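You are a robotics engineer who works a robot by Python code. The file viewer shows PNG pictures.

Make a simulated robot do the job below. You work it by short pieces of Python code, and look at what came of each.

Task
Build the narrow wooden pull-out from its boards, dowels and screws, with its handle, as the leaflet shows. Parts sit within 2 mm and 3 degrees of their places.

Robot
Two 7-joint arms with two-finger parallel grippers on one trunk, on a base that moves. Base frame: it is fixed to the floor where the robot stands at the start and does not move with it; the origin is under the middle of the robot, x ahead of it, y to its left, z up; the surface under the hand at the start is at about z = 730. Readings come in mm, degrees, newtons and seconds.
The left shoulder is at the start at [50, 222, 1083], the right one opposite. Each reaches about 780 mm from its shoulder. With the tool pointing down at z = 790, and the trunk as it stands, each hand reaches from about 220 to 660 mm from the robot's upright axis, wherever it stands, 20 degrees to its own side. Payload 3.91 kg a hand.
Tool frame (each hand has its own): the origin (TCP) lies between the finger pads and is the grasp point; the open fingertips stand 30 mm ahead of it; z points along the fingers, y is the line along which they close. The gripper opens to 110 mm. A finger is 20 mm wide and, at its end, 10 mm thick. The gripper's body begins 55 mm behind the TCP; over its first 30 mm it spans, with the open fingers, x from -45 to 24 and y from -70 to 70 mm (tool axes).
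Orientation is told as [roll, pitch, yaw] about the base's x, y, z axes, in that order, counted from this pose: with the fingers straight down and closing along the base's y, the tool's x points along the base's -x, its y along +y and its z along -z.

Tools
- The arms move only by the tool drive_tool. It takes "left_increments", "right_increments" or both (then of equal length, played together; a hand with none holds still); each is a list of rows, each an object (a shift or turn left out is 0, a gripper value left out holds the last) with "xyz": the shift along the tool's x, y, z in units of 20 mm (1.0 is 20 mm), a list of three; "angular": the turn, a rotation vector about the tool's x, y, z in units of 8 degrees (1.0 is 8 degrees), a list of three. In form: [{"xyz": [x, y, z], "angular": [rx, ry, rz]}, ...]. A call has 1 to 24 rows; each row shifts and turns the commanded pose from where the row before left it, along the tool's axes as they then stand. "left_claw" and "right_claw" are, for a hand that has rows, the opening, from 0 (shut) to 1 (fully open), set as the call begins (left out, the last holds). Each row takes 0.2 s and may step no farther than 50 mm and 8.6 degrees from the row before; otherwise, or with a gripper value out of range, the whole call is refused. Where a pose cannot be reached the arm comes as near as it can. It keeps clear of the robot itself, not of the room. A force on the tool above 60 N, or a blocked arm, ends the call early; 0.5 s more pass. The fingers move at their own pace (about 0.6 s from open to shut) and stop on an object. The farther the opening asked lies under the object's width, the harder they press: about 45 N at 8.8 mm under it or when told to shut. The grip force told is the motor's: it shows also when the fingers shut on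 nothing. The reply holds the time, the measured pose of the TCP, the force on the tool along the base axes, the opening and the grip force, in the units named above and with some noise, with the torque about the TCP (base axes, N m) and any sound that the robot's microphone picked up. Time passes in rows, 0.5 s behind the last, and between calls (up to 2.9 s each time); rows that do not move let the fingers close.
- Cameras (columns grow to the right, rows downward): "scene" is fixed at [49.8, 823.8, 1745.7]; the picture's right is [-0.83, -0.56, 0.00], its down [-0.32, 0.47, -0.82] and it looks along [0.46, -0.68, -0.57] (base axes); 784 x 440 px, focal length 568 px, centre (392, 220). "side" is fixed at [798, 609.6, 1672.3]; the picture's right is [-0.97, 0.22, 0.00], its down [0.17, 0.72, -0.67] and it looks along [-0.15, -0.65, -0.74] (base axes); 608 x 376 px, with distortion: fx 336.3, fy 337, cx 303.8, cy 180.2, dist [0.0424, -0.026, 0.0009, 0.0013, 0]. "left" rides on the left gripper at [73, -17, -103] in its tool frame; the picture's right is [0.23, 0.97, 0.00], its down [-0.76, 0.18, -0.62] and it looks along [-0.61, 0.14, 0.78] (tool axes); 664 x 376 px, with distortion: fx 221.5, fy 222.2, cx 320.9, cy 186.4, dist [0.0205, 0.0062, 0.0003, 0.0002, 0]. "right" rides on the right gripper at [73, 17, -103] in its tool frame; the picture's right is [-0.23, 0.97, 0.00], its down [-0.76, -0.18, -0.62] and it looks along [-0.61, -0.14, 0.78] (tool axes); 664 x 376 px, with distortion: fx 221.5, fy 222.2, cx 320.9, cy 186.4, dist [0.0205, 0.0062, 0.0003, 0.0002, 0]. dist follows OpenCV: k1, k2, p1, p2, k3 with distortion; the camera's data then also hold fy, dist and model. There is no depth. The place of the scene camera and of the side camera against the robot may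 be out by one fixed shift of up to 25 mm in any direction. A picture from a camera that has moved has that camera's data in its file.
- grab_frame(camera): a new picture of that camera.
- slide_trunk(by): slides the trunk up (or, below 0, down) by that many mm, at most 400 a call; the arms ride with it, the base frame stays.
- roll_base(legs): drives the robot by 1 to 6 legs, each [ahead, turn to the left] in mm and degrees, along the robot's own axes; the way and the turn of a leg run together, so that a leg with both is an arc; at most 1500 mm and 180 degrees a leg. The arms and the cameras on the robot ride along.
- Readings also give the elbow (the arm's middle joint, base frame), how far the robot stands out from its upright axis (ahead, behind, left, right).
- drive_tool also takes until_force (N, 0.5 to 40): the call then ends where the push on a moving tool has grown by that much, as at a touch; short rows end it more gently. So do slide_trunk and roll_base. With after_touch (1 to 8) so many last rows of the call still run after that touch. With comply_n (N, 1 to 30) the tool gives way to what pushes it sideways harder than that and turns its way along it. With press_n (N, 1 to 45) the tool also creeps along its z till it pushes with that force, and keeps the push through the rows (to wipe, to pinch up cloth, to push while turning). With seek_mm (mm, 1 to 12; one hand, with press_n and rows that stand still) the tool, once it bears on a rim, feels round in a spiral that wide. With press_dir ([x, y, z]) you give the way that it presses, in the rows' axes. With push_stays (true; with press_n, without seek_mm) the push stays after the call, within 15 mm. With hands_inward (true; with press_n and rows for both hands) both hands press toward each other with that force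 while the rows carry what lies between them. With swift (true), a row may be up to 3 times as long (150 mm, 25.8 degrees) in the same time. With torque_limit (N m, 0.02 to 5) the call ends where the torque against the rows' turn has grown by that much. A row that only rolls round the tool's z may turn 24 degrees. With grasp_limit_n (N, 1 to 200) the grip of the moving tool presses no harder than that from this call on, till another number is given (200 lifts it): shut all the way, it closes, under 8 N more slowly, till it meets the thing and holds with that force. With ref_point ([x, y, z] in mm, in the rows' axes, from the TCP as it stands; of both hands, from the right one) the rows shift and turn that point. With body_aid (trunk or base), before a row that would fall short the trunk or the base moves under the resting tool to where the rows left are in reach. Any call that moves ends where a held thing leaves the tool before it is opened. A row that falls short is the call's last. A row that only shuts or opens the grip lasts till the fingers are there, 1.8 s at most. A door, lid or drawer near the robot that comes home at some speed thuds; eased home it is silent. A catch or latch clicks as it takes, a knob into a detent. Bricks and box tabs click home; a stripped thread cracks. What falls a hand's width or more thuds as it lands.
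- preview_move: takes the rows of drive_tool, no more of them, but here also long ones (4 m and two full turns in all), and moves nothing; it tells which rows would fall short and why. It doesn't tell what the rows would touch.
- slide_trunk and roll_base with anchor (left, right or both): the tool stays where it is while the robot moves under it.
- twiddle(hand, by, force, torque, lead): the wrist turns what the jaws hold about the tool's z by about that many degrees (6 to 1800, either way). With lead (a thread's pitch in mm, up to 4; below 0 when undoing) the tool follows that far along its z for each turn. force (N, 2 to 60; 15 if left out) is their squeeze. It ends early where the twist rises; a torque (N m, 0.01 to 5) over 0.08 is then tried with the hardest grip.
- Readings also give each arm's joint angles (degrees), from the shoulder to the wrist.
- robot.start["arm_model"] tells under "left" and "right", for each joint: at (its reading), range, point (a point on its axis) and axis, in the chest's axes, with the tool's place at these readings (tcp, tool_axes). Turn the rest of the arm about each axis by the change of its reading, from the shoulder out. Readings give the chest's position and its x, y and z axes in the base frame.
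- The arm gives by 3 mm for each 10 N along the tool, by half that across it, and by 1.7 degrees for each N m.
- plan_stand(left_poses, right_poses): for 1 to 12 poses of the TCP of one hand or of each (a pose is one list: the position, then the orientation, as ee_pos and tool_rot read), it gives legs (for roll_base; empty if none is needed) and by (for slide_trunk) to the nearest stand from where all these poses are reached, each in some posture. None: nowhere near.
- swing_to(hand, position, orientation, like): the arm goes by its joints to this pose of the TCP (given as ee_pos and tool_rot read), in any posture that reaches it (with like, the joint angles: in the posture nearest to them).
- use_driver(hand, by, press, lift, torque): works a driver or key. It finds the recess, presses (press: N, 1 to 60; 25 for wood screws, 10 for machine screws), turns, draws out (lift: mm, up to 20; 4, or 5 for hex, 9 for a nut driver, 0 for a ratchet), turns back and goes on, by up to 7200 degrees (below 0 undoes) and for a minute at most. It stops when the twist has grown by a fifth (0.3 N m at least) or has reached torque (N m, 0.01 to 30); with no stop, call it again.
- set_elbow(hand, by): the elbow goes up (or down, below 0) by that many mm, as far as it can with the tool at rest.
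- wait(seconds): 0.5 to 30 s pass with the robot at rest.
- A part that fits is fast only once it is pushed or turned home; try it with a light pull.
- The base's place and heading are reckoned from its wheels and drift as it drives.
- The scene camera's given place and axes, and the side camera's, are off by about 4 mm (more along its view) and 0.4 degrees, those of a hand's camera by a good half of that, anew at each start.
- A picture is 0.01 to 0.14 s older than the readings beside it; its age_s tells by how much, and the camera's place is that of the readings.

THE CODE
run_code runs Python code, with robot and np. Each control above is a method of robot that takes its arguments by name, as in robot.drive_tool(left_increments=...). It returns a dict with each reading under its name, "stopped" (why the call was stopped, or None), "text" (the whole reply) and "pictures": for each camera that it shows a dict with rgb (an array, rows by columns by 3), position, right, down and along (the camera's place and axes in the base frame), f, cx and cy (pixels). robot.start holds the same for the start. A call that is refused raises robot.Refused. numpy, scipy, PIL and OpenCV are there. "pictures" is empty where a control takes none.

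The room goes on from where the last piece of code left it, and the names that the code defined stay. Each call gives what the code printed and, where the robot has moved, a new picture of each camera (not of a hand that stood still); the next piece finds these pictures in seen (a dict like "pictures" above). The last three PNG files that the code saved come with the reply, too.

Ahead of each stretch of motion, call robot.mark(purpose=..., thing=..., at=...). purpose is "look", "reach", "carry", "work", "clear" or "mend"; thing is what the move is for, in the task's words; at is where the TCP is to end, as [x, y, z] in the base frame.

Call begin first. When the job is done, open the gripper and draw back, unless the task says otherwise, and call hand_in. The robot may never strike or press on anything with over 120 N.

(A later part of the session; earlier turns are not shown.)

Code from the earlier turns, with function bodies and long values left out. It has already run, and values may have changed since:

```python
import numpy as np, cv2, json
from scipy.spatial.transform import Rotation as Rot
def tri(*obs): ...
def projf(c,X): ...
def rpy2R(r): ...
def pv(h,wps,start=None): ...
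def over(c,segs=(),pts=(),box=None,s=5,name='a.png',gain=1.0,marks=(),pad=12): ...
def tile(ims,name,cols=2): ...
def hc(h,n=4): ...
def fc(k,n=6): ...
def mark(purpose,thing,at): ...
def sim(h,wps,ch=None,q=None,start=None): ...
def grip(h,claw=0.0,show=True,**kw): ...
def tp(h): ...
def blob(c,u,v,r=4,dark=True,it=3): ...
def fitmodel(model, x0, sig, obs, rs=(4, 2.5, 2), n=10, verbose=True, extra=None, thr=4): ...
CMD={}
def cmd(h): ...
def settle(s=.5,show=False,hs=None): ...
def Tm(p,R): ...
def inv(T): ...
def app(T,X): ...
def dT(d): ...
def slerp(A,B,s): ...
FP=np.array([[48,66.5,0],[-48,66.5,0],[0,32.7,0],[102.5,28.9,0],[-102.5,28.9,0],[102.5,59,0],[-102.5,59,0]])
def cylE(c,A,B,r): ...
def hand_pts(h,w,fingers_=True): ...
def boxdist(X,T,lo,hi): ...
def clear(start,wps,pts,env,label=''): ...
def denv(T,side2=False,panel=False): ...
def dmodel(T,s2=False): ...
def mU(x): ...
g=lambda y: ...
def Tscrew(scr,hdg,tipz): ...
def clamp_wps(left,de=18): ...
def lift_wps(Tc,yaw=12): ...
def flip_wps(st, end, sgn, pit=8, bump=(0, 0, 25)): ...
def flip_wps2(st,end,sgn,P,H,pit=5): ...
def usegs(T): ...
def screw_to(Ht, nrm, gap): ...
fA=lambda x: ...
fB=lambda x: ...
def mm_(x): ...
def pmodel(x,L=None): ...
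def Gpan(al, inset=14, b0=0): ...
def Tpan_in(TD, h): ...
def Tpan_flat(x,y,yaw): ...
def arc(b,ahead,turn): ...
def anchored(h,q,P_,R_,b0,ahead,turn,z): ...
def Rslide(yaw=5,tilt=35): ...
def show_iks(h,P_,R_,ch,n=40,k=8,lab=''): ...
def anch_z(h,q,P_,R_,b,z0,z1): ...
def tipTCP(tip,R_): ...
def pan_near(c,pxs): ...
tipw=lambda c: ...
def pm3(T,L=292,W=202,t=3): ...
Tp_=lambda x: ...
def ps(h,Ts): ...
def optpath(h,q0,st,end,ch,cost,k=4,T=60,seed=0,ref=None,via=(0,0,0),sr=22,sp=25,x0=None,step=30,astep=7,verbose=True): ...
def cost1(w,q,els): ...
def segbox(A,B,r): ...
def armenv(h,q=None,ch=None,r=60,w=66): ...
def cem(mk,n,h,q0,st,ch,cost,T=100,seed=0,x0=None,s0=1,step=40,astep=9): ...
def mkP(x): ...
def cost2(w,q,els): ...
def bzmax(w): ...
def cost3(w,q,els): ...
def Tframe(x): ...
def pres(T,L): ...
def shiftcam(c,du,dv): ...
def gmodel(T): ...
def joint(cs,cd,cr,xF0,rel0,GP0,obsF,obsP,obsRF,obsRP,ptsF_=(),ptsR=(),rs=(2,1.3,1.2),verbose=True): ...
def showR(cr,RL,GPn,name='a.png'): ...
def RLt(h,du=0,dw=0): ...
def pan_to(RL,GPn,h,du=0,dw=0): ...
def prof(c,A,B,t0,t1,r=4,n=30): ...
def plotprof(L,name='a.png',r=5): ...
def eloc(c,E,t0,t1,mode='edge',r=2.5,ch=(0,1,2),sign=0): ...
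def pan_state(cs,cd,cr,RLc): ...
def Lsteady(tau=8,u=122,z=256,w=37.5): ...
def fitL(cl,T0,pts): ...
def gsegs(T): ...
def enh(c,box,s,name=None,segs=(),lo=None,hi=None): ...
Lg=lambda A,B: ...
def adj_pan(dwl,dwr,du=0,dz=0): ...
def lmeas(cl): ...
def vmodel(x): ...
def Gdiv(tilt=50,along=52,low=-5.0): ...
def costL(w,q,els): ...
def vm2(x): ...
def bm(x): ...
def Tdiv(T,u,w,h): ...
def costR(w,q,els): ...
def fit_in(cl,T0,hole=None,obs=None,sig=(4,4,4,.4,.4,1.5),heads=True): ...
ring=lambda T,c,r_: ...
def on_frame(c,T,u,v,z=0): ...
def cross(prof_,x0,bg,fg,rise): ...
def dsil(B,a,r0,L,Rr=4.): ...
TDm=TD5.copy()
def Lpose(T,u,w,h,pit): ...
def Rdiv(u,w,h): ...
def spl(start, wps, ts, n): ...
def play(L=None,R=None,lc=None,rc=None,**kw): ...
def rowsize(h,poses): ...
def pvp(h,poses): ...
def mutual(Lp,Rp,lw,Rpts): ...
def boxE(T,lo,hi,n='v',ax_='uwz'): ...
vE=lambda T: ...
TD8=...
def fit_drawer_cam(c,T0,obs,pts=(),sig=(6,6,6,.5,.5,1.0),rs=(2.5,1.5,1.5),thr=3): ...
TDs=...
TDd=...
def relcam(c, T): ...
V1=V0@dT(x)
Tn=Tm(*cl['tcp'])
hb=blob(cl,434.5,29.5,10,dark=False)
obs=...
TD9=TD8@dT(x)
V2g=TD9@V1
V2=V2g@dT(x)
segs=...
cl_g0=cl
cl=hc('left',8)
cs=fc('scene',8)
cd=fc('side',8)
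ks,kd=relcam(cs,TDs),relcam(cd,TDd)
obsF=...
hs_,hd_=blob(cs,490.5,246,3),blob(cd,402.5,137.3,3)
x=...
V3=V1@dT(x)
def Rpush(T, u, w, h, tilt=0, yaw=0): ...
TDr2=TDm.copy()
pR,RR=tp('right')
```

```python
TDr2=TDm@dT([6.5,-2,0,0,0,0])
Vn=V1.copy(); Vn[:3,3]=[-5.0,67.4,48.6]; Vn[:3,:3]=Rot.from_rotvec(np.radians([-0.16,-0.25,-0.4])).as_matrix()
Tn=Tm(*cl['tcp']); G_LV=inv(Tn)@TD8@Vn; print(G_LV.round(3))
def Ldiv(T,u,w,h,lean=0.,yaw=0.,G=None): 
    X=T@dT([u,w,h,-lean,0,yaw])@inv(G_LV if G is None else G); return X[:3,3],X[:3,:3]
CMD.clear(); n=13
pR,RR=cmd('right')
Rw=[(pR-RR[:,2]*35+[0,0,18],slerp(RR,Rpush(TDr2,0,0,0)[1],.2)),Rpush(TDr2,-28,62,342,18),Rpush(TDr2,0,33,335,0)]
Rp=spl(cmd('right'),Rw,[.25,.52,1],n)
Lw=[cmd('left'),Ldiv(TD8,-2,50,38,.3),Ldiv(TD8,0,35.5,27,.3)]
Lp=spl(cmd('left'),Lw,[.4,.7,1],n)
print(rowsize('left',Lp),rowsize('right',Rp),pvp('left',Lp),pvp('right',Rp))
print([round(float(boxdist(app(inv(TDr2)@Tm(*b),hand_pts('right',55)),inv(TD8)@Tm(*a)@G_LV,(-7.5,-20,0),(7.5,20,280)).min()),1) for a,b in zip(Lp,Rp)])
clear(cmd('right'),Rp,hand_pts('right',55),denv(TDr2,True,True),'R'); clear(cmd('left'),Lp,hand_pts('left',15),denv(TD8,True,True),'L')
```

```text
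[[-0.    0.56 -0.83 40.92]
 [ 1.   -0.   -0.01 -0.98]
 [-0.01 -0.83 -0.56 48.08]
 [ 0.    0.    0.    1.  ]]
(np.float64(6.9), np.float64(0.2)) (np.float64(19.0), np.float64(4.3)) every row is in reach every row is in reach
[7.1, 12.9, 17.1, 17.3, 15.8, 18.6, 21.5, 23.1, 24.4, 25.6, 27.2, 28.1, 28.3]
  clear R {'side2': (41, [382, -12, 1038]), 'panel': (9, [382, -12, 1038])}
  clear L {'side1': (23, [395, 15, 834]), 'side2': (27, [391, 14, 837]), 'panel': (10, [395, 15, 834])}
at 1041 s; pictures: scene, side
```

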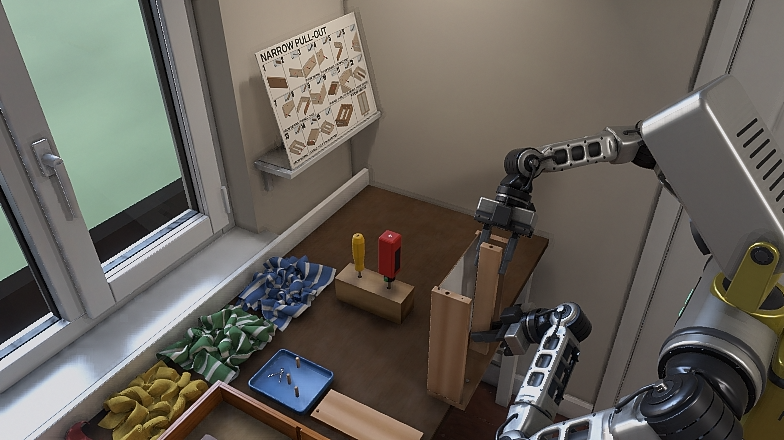

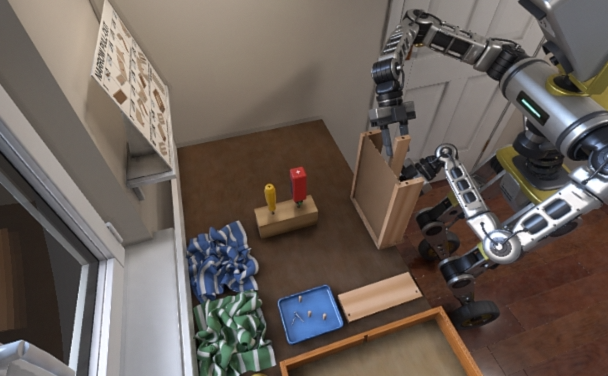

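```python
mark('clear','divider',Rw[-1][0])
grip('right',0.5)
mark('carry','divider',Lw[-1][0])
r=play(Lp,Rp)
settle(.5,True)
cl=hc('left',10); cs=fc('scene',8); cd=fc('side',8); cr=hc('right',8)
over(cl,box=(0,0,664,376),s=2,name='a.png'); over(cr,box=(0,0,664,376),s=2,name='b.png')
enh(cl,(300,40,390,140),10,name='c.png');
```

```text
t=1041.3 stopped=None
  R p=[ 381.7  -11.4 1038.6] rpy=[ -0.2 -39.9  94.7] F=[-0.5, -0.2, 0.4] T=[0.0, 0.03, 0.01] w=55.6 g=0.1 q=[106, 33, -100, 92, -48, 60, 130] el=[201, -352, 1188]
  | stops so far: 2, the hardest at 65 N
t=1044.4 stopped=None
  L p=[395.4  15.1 832.3] rpy=[ -0.3 -56.2   5.2] F=[0.2, -0.1, -0.5] T=[0.01, 0.02, -0.01] w=14.5 g=45.5 q=[37, 12, -71, 103, -16, -93, 77] el=[181, 281, 888]
  R p=[ 413.4   22.5 1109.9] rpy=[-0.1 -0.  94.8] F=[-0.2, -1.0, 0.4] T=[0.01, 0.04, -0.02] w=55.6 g=0.0 q=[122, 0, -107, 59, -54, 93, 136] el=[217, -189, 1271]
  | stops so far: 2, the hardest at 65 N
  err left [-0.6 -0.1  1.5] 0.27
  err right [1.  0.4 0.1] 0.22
t=1044.9 stopped=None
  L p=[395.6  15.5 831.9] rpy=[ -0.3 -56.2   5.2] F=[0.2, -0.5, -0.6] T=[0.0, 0.0, -0.02] w=14.5 g=44.6 q=[37, 12, -71, 103, -16, -93, 77] el=[179, 281, 891]
  R p=[ 413.5   22.8 1109.7] rpy=[-0.1 -0.1 94.8] F=[-0.4, 0.0, 0.1] T=[-0.04, 0.02, 0.03] w=55.6 g=0.1 q=[122, 0, -107, 59, -54, 93, 136] el=[217, -189, 1271]
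  | stops so far: 2, the hardest at 65 N
at 1045 s; pictures: scene, right, left, side, a.png, b.png, c.png
```

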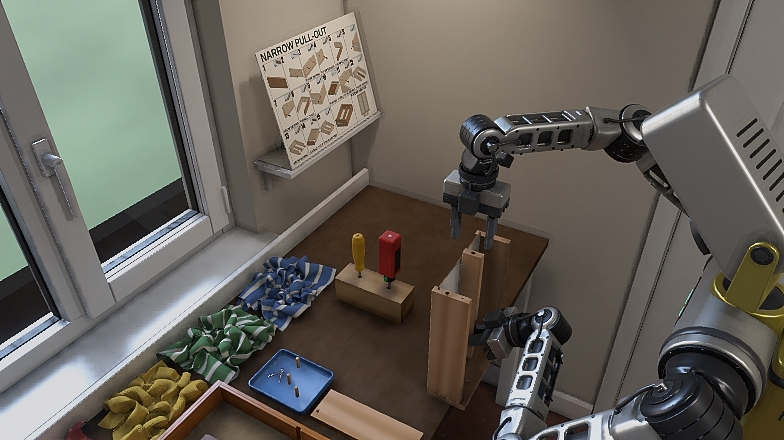

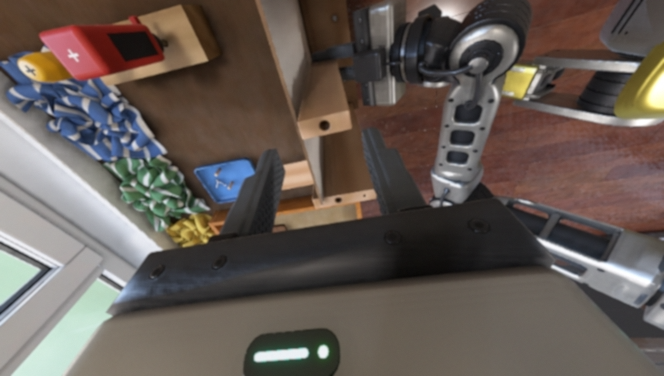

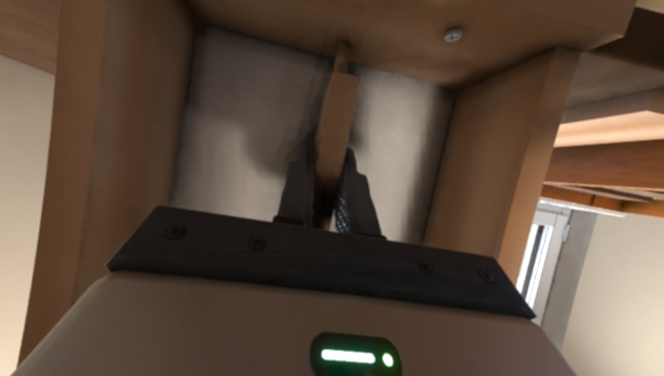

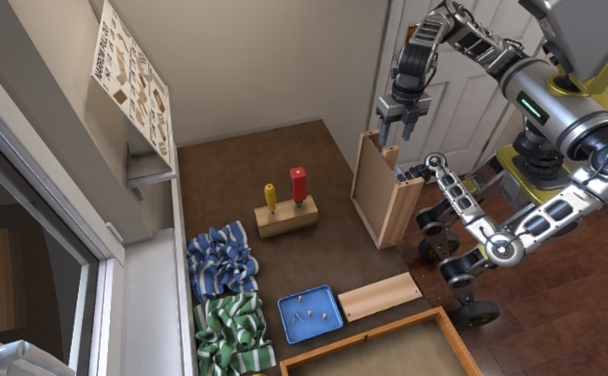

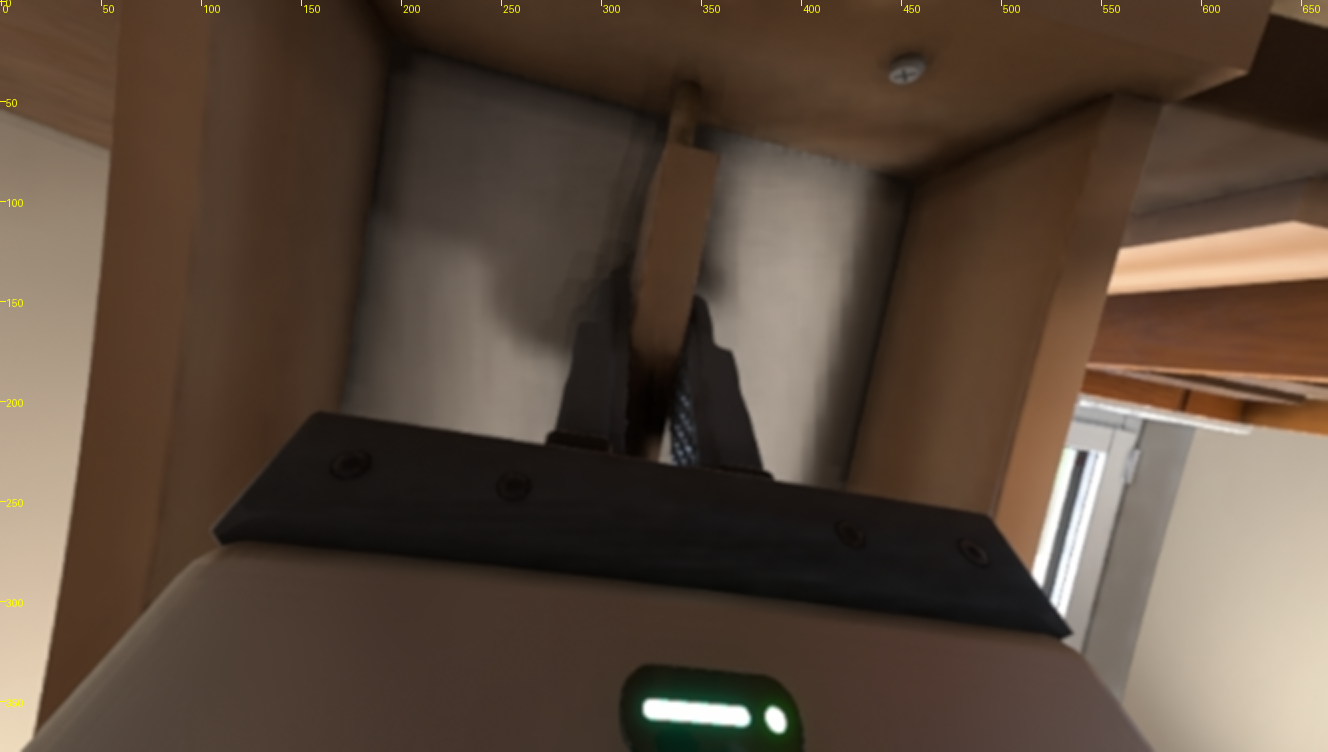

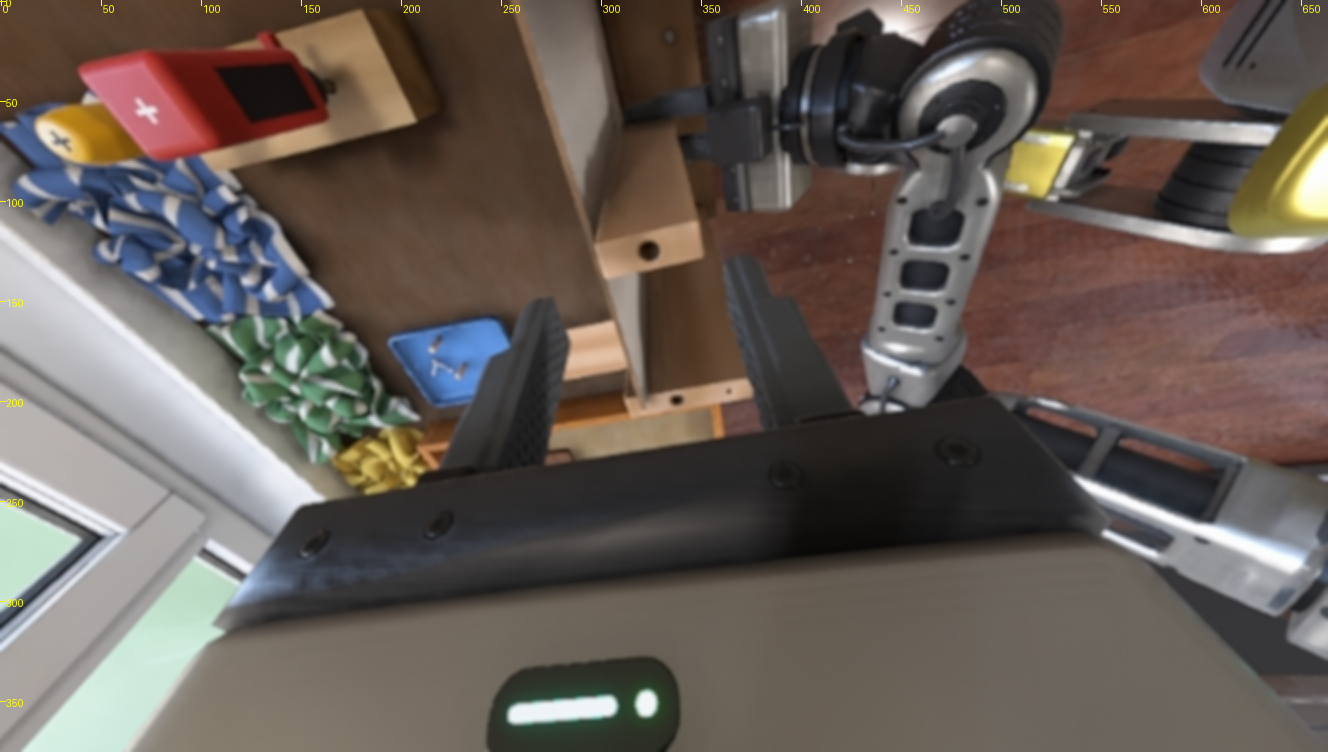

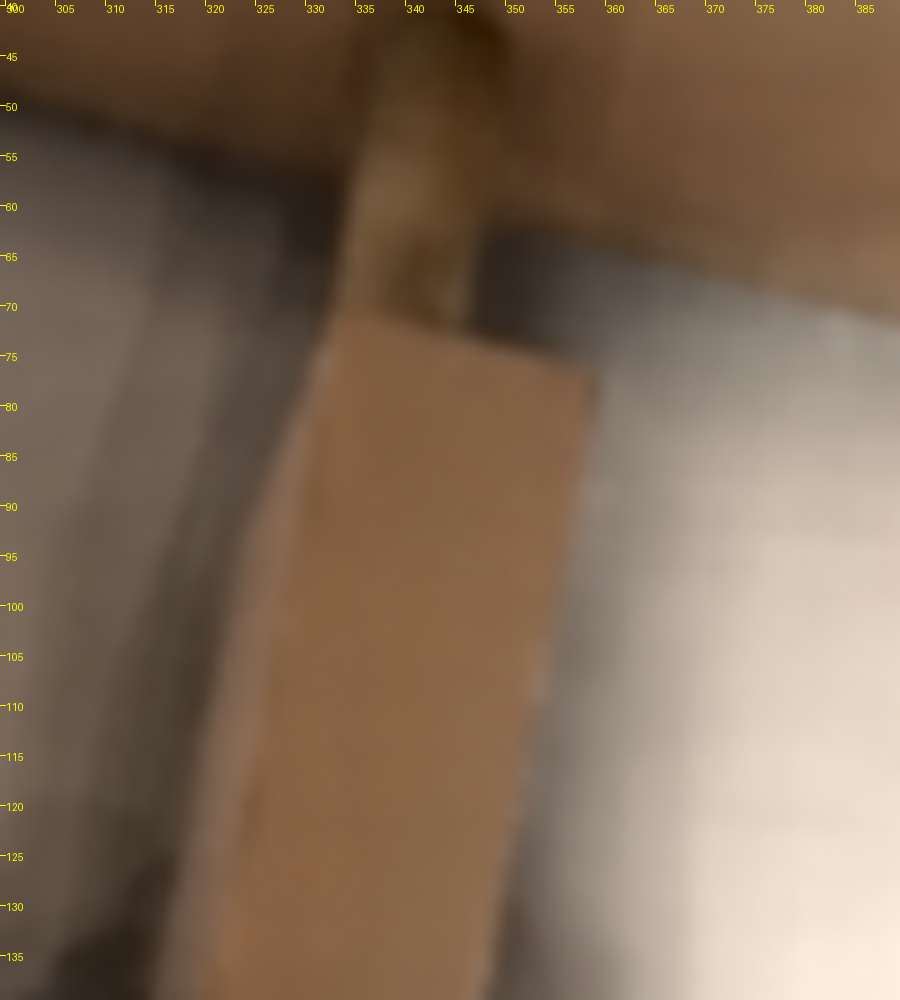

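```python
Tn=Tm(*cl['tcp']); Vtold=inv(TD8)@Tn@G_LV; print(Vtold.round(3))
pan=lambda T,w0=9.,w1=11.7: [app(T,[[-100,w0,285],[100,w0,285]]),app(T,[[-100,w1,285],[100,w1,285]])]
segs=[np.array(v) for k,v in dmodel(TDr2).items() if k[0]!='k']+[np.array(v) for v in vE(TDr2@Vtold).values()]+pan(TDr2)+[ring(TDr2,[102.5,29.05,280],4),ring(TDr2@Vtold,[0,0,280],4),ring(TDr2,[-48,66.3,0],4)]
tile([over(cr,segs=segs,box=(250,0,390,220),s=4.5,name=None),over(cr,box=(250,0,390,220),s=4.5,name=None)],'a.png')
segs=[np.array(v) for k,v in dmodel(TD8).items() if k[0]!='k']+[np.array(v) for v in vE(TD8@Vtold).values()]+[ring(TD8,[0,32.7,20],2.6),ring(TD8,[0,32.7,0],4),ring(TD8,[48,66.3,1],4.7)]
over(cl,segs=segs,box=(0,0,664,376),s=2,name='b.png',gain=1.6)
ks,kd=relcam(cs,TDs),relcam(cd,TDd); segs=[np.array(v) for v in vE(Vtold).values()]+[ring(Vtold,[0,0,280],4),ring(np.eye(4),[102.5,29.05,280],4),ring(np.eye(4),[-102.5,29.05,280],4)]
tile([over(ks,segs=segs,box=(430,220,520,340),s=7,name=None),over(kd,segs=segs,box=(355,120,425,200),s=9,name=None)],'c.png')
```

```text
[[ 1.    0.   -0.    0.5 ]
 [-0.    1.    0.   34.99]
 [ 0.   -0.    1.   25.01]
 [ 0.    0.    0.    1.  ]]
at 1045 s; pictures: a.png, b.png, c.png
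```

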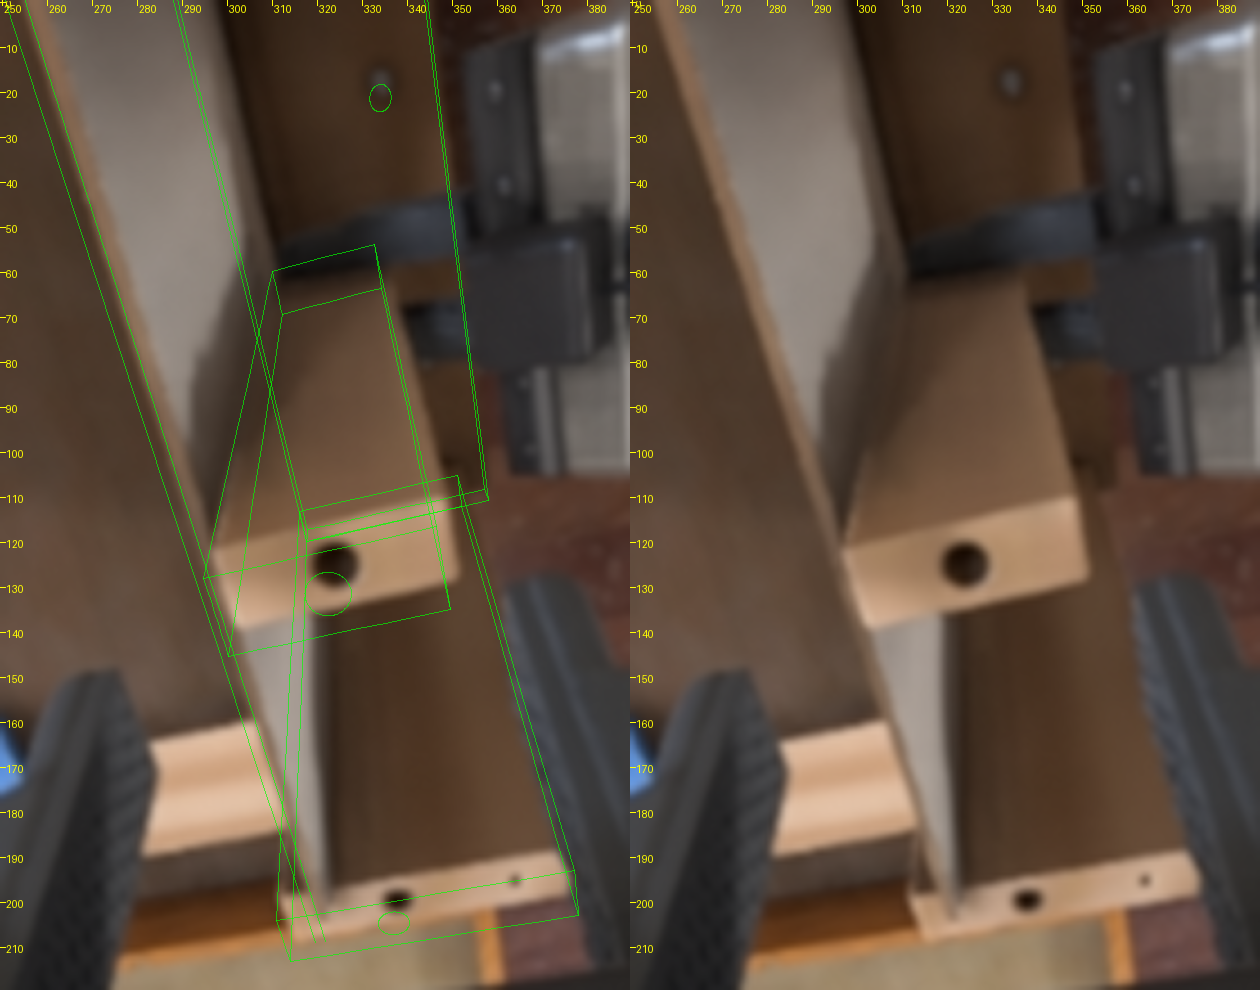

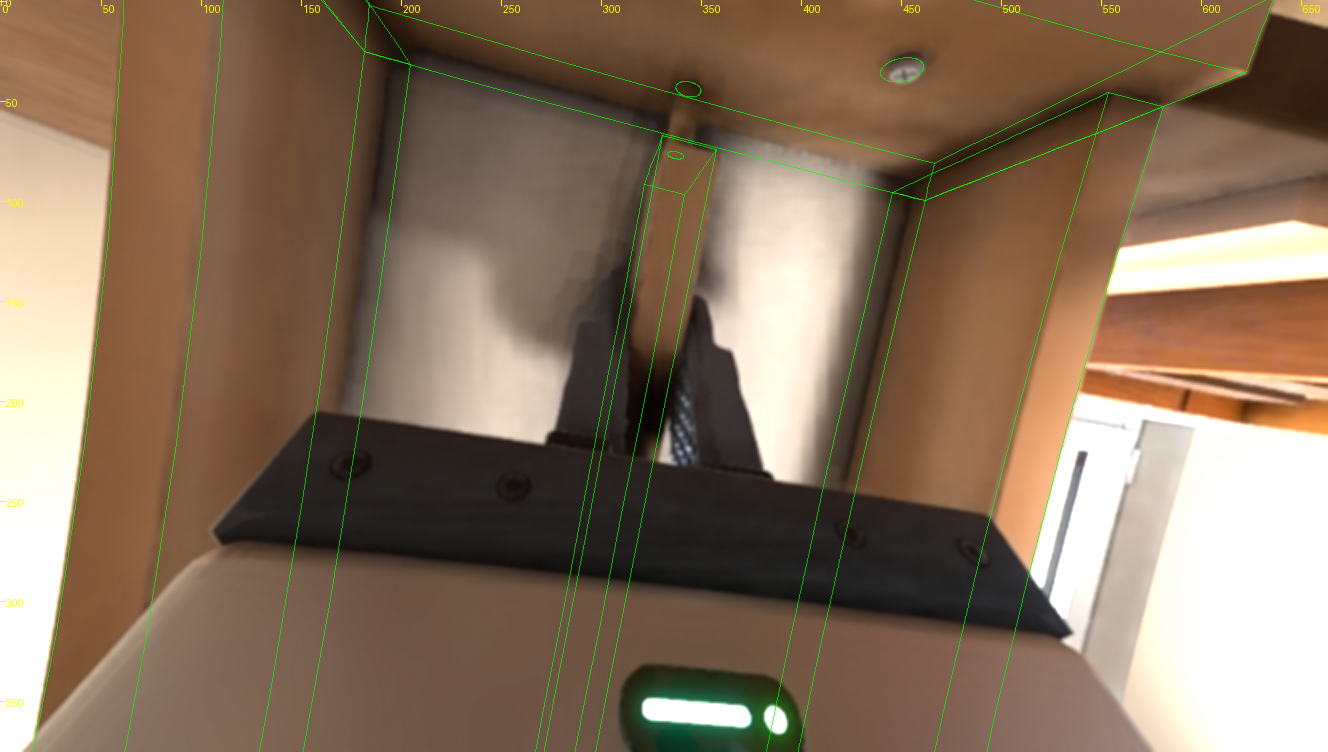

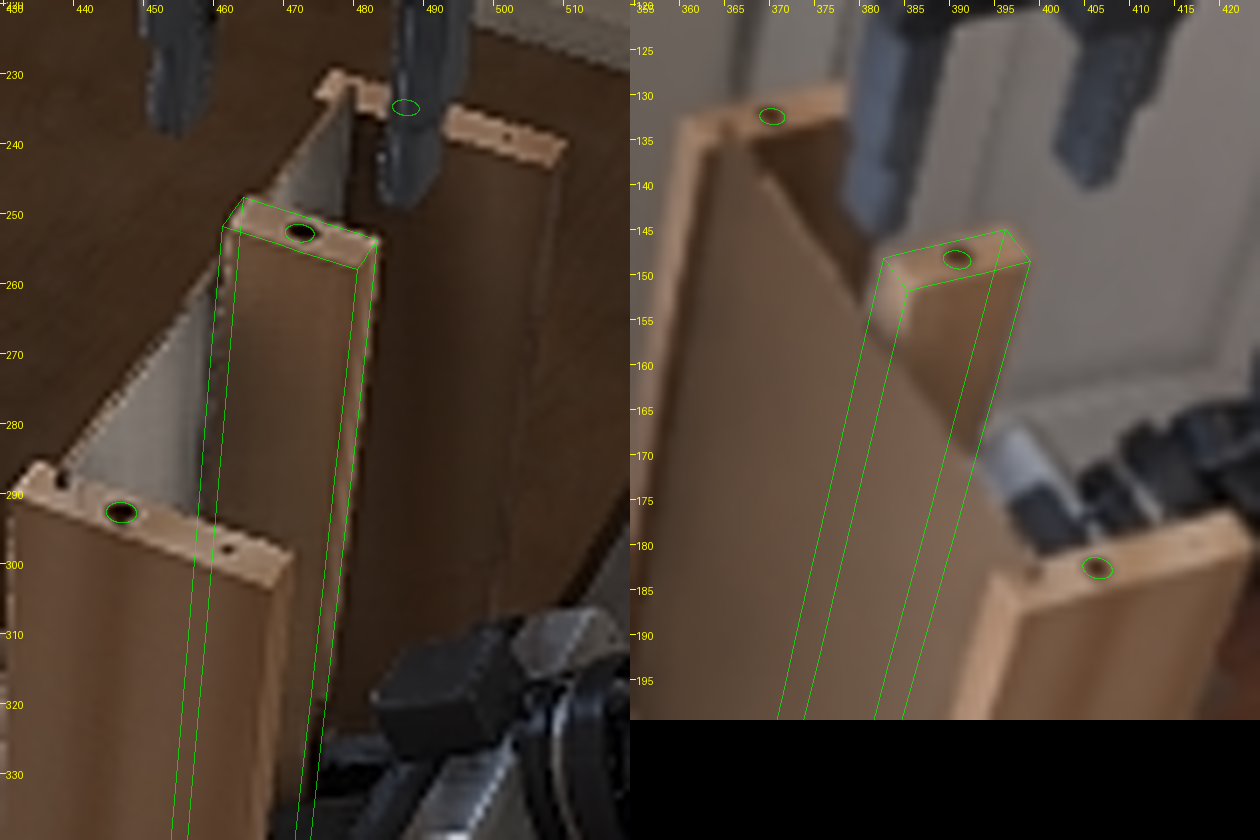

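```python
# drawer in right camera
h1=blob(cr,338,199.5,6); h2=blob(cr,364,195,3); h3=blob(cr,334.3,17.7,5,dark=False); hv=blob(cr,324,125,8)
P=np.array([[102.5,29.05,280],[102.5,59.1,280],[-48,66.3,1.5]]); Hh=np.array([h1,h2,h3])
T0=TDr2@dT([-5,1,0,0,0,0])
def mR(x):
    T=T0@dT(x[:6]); E=dmodel(T); E['pt']=tuple(app(T,[[-100,x[6]+9.5,285],[100,x[6]+9.5,285]])); E['pb']=tuple(app(T,[[-95,12.5,0],[95,12.5,0]])); return E
x=fitmodel(mR,np.zeros(7),(5,5,3,.4,.4,.8,1.5),[(cr,'aw01',(.3,.9)),(cr,'aw11',(.05,.25)),(cr,'au01',(.2,.8)),(cr,'pt',(.3,.45)),(cr,'pt',(.7,.85)),(cr,'fu11',(.2,.33))],rs=(3,2,1.5),thr=2,extra=lambda x:((projf(cr,app(T0@dT(x[:6]),P))-Hh)/np.array([.15,.2,.4])[:,None]).ravel())
TDr3=T0@dT(x[:6]); print((projf(cr,app(TDr3,P))-Hh).round(2).tolist(),(inv(TDr2)@TDr3).round(3))
kr=relcam(cr,TDr3)
# drawer in left camera
hb=blob(cl,452,35,12,dark=False)
def mL(x):
    T=TD8@dT(x); E=dmodel(T); e=cylE(cl,app(T,[0,32.7,0]),app(T,[0,32.7,20]),4); E['d0'],E['d1']=e; return E
x=fitmodel(mL,np.zeros(6),(3,3,3,.3,.3,.7),[(cl,'fw11',(.87,.98)),(cl,'fz11',(.3,.9)),(cl,'fu11',(.92,.99)),(cl,'az11',(.03,.4)),(cl,'bz01',(.25,.7)),(cl,'d0',(.4,.7)),(cl,'d1',(.5,.72))],rs=(3,2,2),thr=1.2,extra=lambda x:(projf(cl,app(TD8@dT(x),FP[0]+[0,0,2]))[0]-hb)/1.5)
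TD10=TD8@dT(x); kl=relcam(cl,TD10)
V0=Vtold@dT([0.7,0,1.3,0,0,0])
hs_,hd_=blob(cs,472.4,252.6,3),blob(cd,390.7,148.2,3)
obsV=[(kl,'vz11',(.02,.12)),(kl,'vu10',(.15,.85)),(kl,'vz00',(.02,.1)),(kl,'vw00',(.15,.85)),(kr,'vw01',(.15,.85)),(kr,'vw11',(.15,.85)),(kr,'vu11',(.2,.8)),(kr,'vz01',(.3,.95)),(ks,'vz01',(.3,.9)),(ks,'vw01',(.15,.85))]
x=fitmodel(lambda x:vE(V0@dT(x)),np.zeros(6),(2,2,2,.15,.3,.7),obsV,rs=(2.5,1.5,1.5),thr=1.5,extra=lambda x:np.r_[(projf(ks,app(V0@dT(x),[0,0,280]))[0]-hs_)/.2,(projf(kd,app(V0@dT(x),[0,0,280]))[0]-hd_)/.2,(projf(kr,app(V0@dT(x),[0,0,280]))[0]-hv)/.4])
V4=V0@dT(x); print(V4.round(4),app(V4,[0,0,280]).round(1),np.degrees(Rot.from_matrix(V4[:3,:3]).as_rotvec()).round(2))
print('top by fixed',tri((ks,*hs_),(kd,*hd_)),'with R',tri((ks,*hs_),(kd,*hd_),(kr,*hv)))
segs=[np.array(v) for v in vE(V4).values()]+[ring(np.eye(4),[0,32.7,0],4),ring(np.eye(4),[0,32.7,16],4)]+[np.array(e) for e in cylE(kl,[0,32.7,0],[0,32.7,16],4)]
tile([enh(kl,(310,30,375,150),8,segs=segs),over(kr,segs=segs[:12]+pan(np.eye(4),9.5,12.2),box=(285,45,360,150),s=9,name=None)],'a.png')
```

```text
fit [ 0.91  0.73 -3.19  0.06 -0.11  0.23 -0.26] [('aw01', 10, -0.12, 0.07), ('aw11', 10, 0.07, 0.11), ('au01', 10, 0.01, 0.1), ('pt', 10, 0.0, 0.07), ('pt', 9, 0.0, 0.06), ('fu11', 8, -0.06, 0.05)]
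[[-0.11, -0.06], [0.18, 0.04], [0.18, -0.07]] [[ 1.   -0.   -0.   -4.08]
 [ 0.    1.   -0.    1.73]
 [ 0.    0.    1.   -3.19]
 [ 0.    0.    0.    1.  ]]
fit [ 0.05  0.72 -0.27 -0.01  0.08 -0.42] [('fw11', 10, 0.21, 0.39), ('fz11', 10, -0.03, 0.06), ('fu11', 9, -0.13, 0.18), ('az11', 10, 0.29, 0.58), ('bz01', 8, -0.01, 0.06), ('d0', 10, 0.23, 0.06), ('d1', 10, -0.22, 0.08)]
fit [ 0.45  0.79  0.74 -0.04 -0.14  0.72] [('vz11', 10, 0.16, 0.31), ('vu10', 10, 0.07, 0.13), ('vz00', 10, -0.08, 0.15), ('vw00', 10, 0.11, 0.09), ('vw01', 10, -0.05, 0.2), ('vw11', 10, 0.05, 0.26), ('vu11', 10, 0.07, 0.05), ('vz01', 10, -0.21, 0.32), ('vz01', 10, 0.18, 0.18), ('vw01', 8, 0.23, 0.16)]
[[ 1.   -0.01 -0.    1.64]
 [ 0.01  1.    0.   35.78]
 [ 0.   -0.    1.   27.05]
 [ 0.    0.    0.    1.  ]] [  0.6  36.1 307. ] [-0.06 -0.22  0.7 ]
top by fixed (array([ -0.63,  35.75, 305.61]), [0.1, 0.1]) with R (array([  0.24,  35.69, 306.34]), [0.4, 0.5, 0.3])
at 1045 s; pictures: a.png
```

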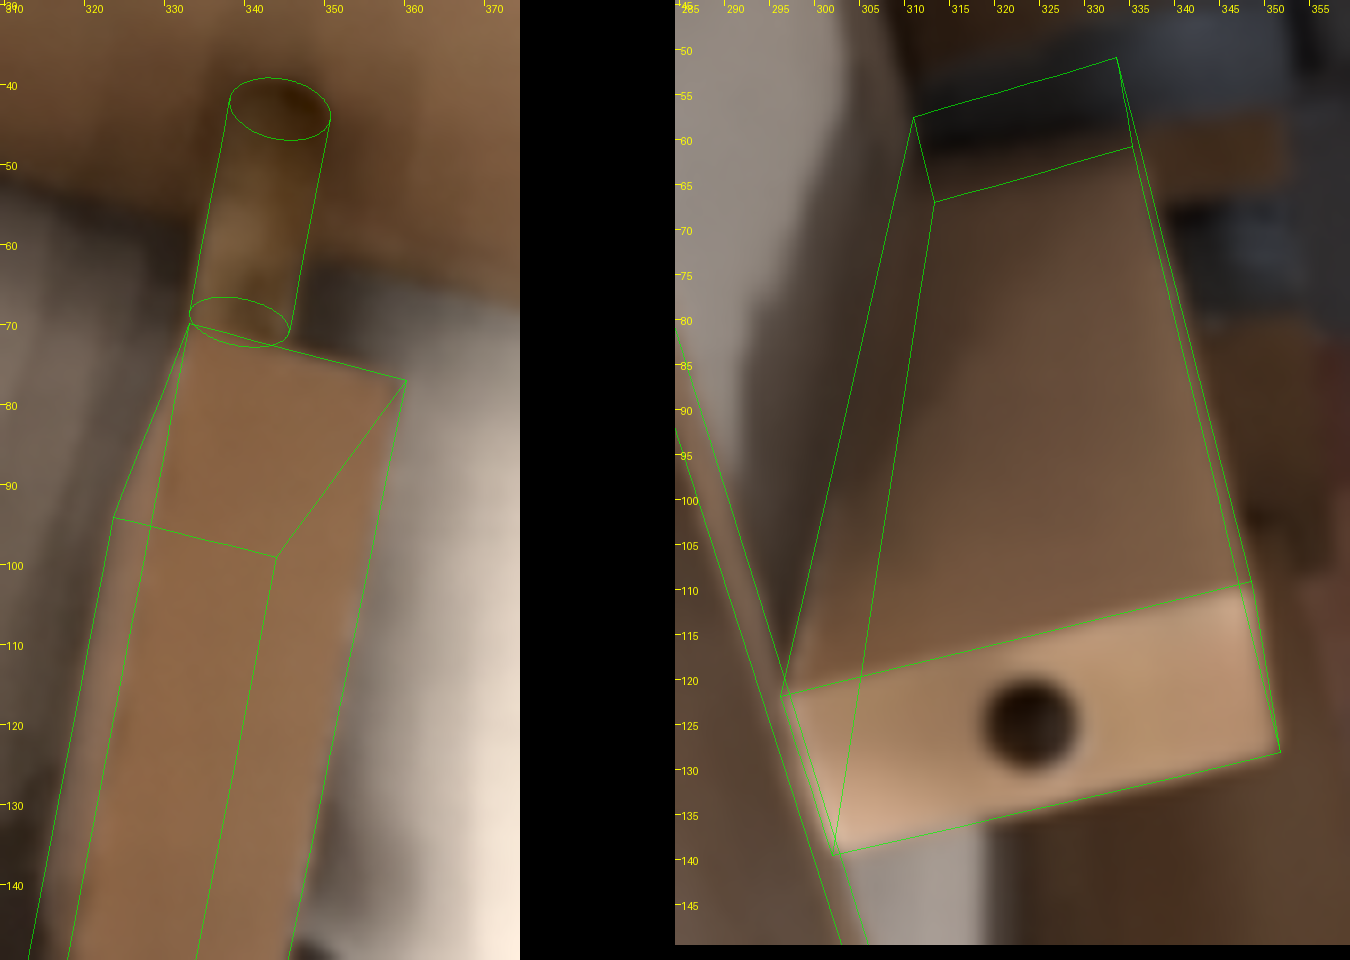

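```python
p,R=cmd('left'); Rd=TD10[:3,:3]
foot=app(Tm(p,R)@G_LV,[0,0,0]); Rz=Rot.from_rotvec([0,0,np.radians(-0.6)]).as_matrix()
p1=foot+Rz@(p-foot)+Rd@np.array([-1.5,-2.9,0]); R1=Rz@R
hs=[-1,-2.5,-3.5,-4.5,-6,-7.5,-9,-11,-13.5,-16,-19,-22,-24]
fr=[.4,.8,1,1]+[1]*9
Lp=[(p+(p1-p)*f_+[0,0,h_],slerp(R,R1,f_)) for f_,h_ in zip(fr,hs)]
pR,RR=cmd('right'); pR1=Rpush(TDr3,0,32.7,300)[0]+(pR-tp('right')[0]); print(pR1-pR)
Rp=[(pR+(pR1-pR)*(k+1)/len(Lp),RR) for k in range(len(Lp))]
mark('carry','divider',Lp[-1][0])
r=play(Lp,Rp,rc=0.03,until_force=5)
settle(.5,True)
cl=hc('left',8); cr=hc('right',6)
enh(cl,(300,40,390,140),10,name='a.png'); over(cr,box=(200,0,450,250),s=4,name='b.png');
```

```text
[  0.18  -4.74 -37.87]
t=1047.6 stopped=stopped in row 11 (left hand): the force on the tool changed by as much as was asked; the commanded pose now lies on the row's line, as far along as the tool got
  L p=[397.7  14.9 820.2] rpy=[ -0.3 -56.3   4.7] F=[-0.1, 0.5, -0.5] T=[-0.04, -0.04, 0.01] w=14.5 g=45.1 q=[36, 12, -72, 101, -17, -91, 78] el=[180, 281, 886]
  R p=[ 413.8   19.8 1085.3] rpy=[-0.2 -0.1 94.7] F=[0.5, 0.4, 0.9] T=[0.0, -0.01, -0.03] w=2.6 g=0.1 q=[120, 2, -108, 63, -56, 90, 138] el=[225, -198, 1263]
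  | stops so far: 2, the hardest at 65 N | stopped in row 11 (left hand): the force on the tool changed by as much as was asked; the commanded pose now lies on the row's line, as far along as the tool got
  err left [  0.1  -0.9 -10.4] 0.22
  err right [  0.8  -1.7 -13.2] 0.24
t=1048.1 stopped=None
  L p=[397.7  14.9 820.2] rpy=[ -0.3 -56.3   4.7] F=[1.1, 0.1, -0.6] T=[-0.04, 0.02, -0.03] w=14.5 g=44.8 q=[36, 12, -72, 101, -17, -91, 78] el=[180, 281, 886]
  R p=[ 413.8   19.9 1085.4] rpy=[-0.2 -0.1 94.7] F=[-0.8, -0.3, 0.3] T=[-0.01, -0.01, -0.01] w=2.6 g=0.0 q=[120, 2, -108, 63, -56, 90, 138] el=[222, -197, 1266]
  | stops so far: 2, the hardest at 65 N
at 1048 s; pictures: scene, right, left, side, a.png, b.png
```

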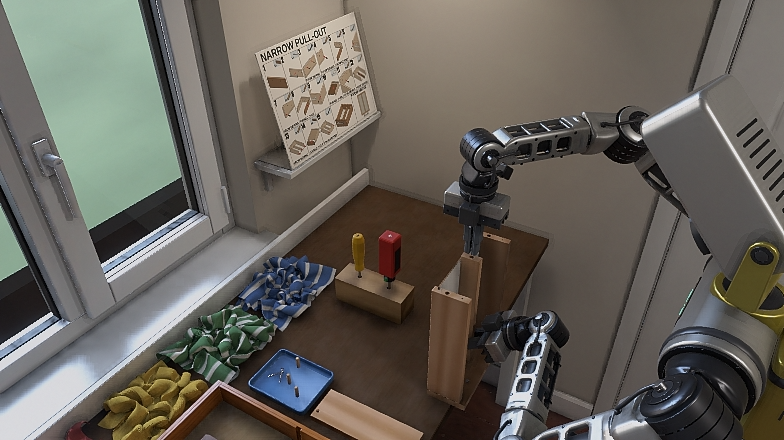

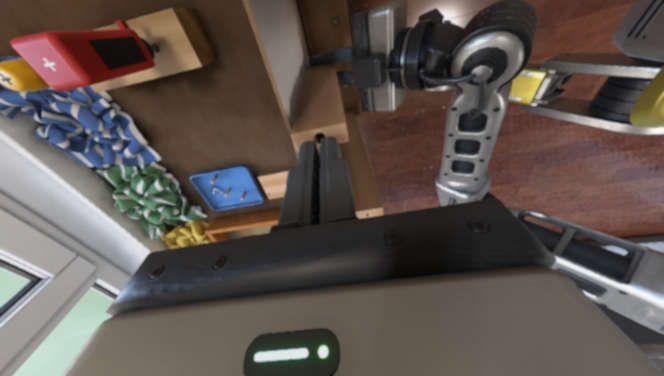

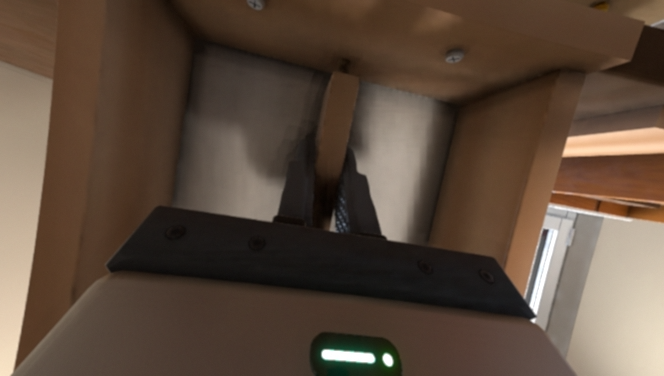

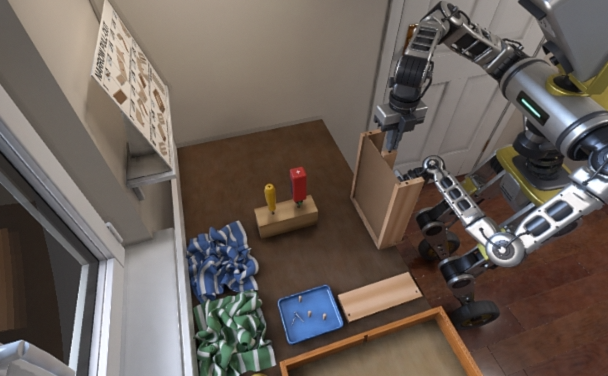

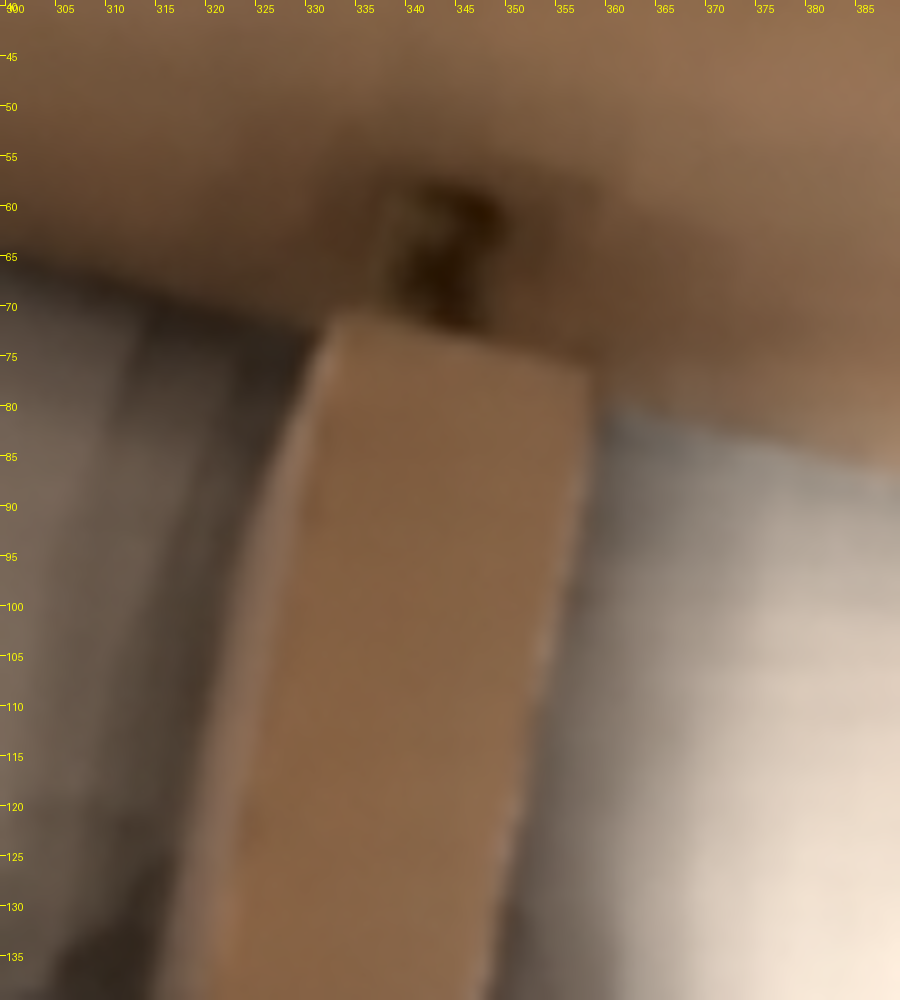

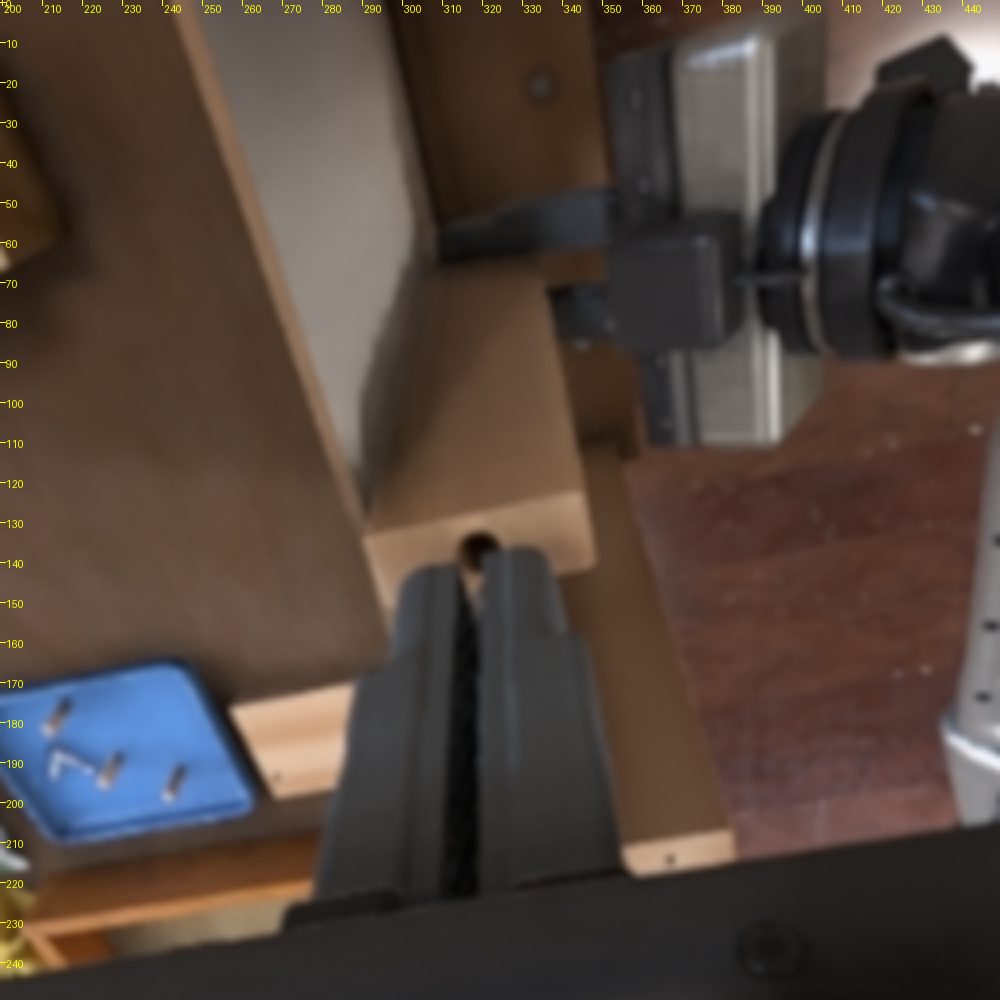

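```python
CMD.clear(); pR,RR=cmd('right')
tip=pR+RR[:,2]*30; print(app(inv(TDr3),tip).round(1))
hv=blob(cr,319.5,136.5,6); print('hole',on_frame(cr,TDr3,319.3,137.2,295).round(1))
p1=Rpush(TDr3,0,32.7,302)[0]; p2=Rpush(TDr3,0,32.7,288)[0]
mark('reach','divider',Rpush(TDr3,0,32.7,295)[0])
Rp=[(pR+(p1-pR)*s,RR) for s in(.35,.7,1)]+[(p1+(p2-p1)*s,RR) for s in np.linspace(1/7,1,7)]
r=play(R=Rp,until_force=4)
settle(.5,True)
```

```text
[  1.9  32.3 313.6]
hole [  0.7  31.5 295. ]
t=1049.9 stopped=stopped in row 7 (right hand): the force on the tool changed by as much as was asked; the commanded pose now lies on the row's line, as far along as the tool got
  R p=[ 413.1   15.7 1070. ] rpy=[-0.   0.  94.7] F=[-0.6, -1.1, 1.6] T=[-0.01, 0.01, 0.0] w=2.6 g=0.2 q=[119, 2, -109, 65, -56, 88, 138] el=[229, -206, 1259]
  | stops so far: 2, the hardest at 65 N | stopped in row 7 (right hand): the force on the tool changed by as much as was asked; the commanded pose now lies on the row's line, as far along as the tool got
  err right [  0.5   2.3 -10.2] 0.18
t=1050.4 stopped=None
  L p=[397.7  14.9 820.2] rpy=[ -0.3 -56.4   4.7] F=[-1.0, -0.3, 0.9] T=[0.01, 0.01, 0.02] w=14.5 g=45.2 q=[36, 12, -72, 101, -17, -91, 78] el=[177, 282, 886]
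  R p=[ 413.    15.7 1070. ] rpy=[-0.   0.  94.7] F=[0.3, -0.5, -1.0] T=[-0.02, -0.01, -0.03] w=2.6 g=0.1 q=[119, 2, -109, 65, -56, 88, 138] el=[229, -206, 1259]
  | stops so far: 2, the hardest at 65 N
at 1050 s; pictures: scene, right, side
```

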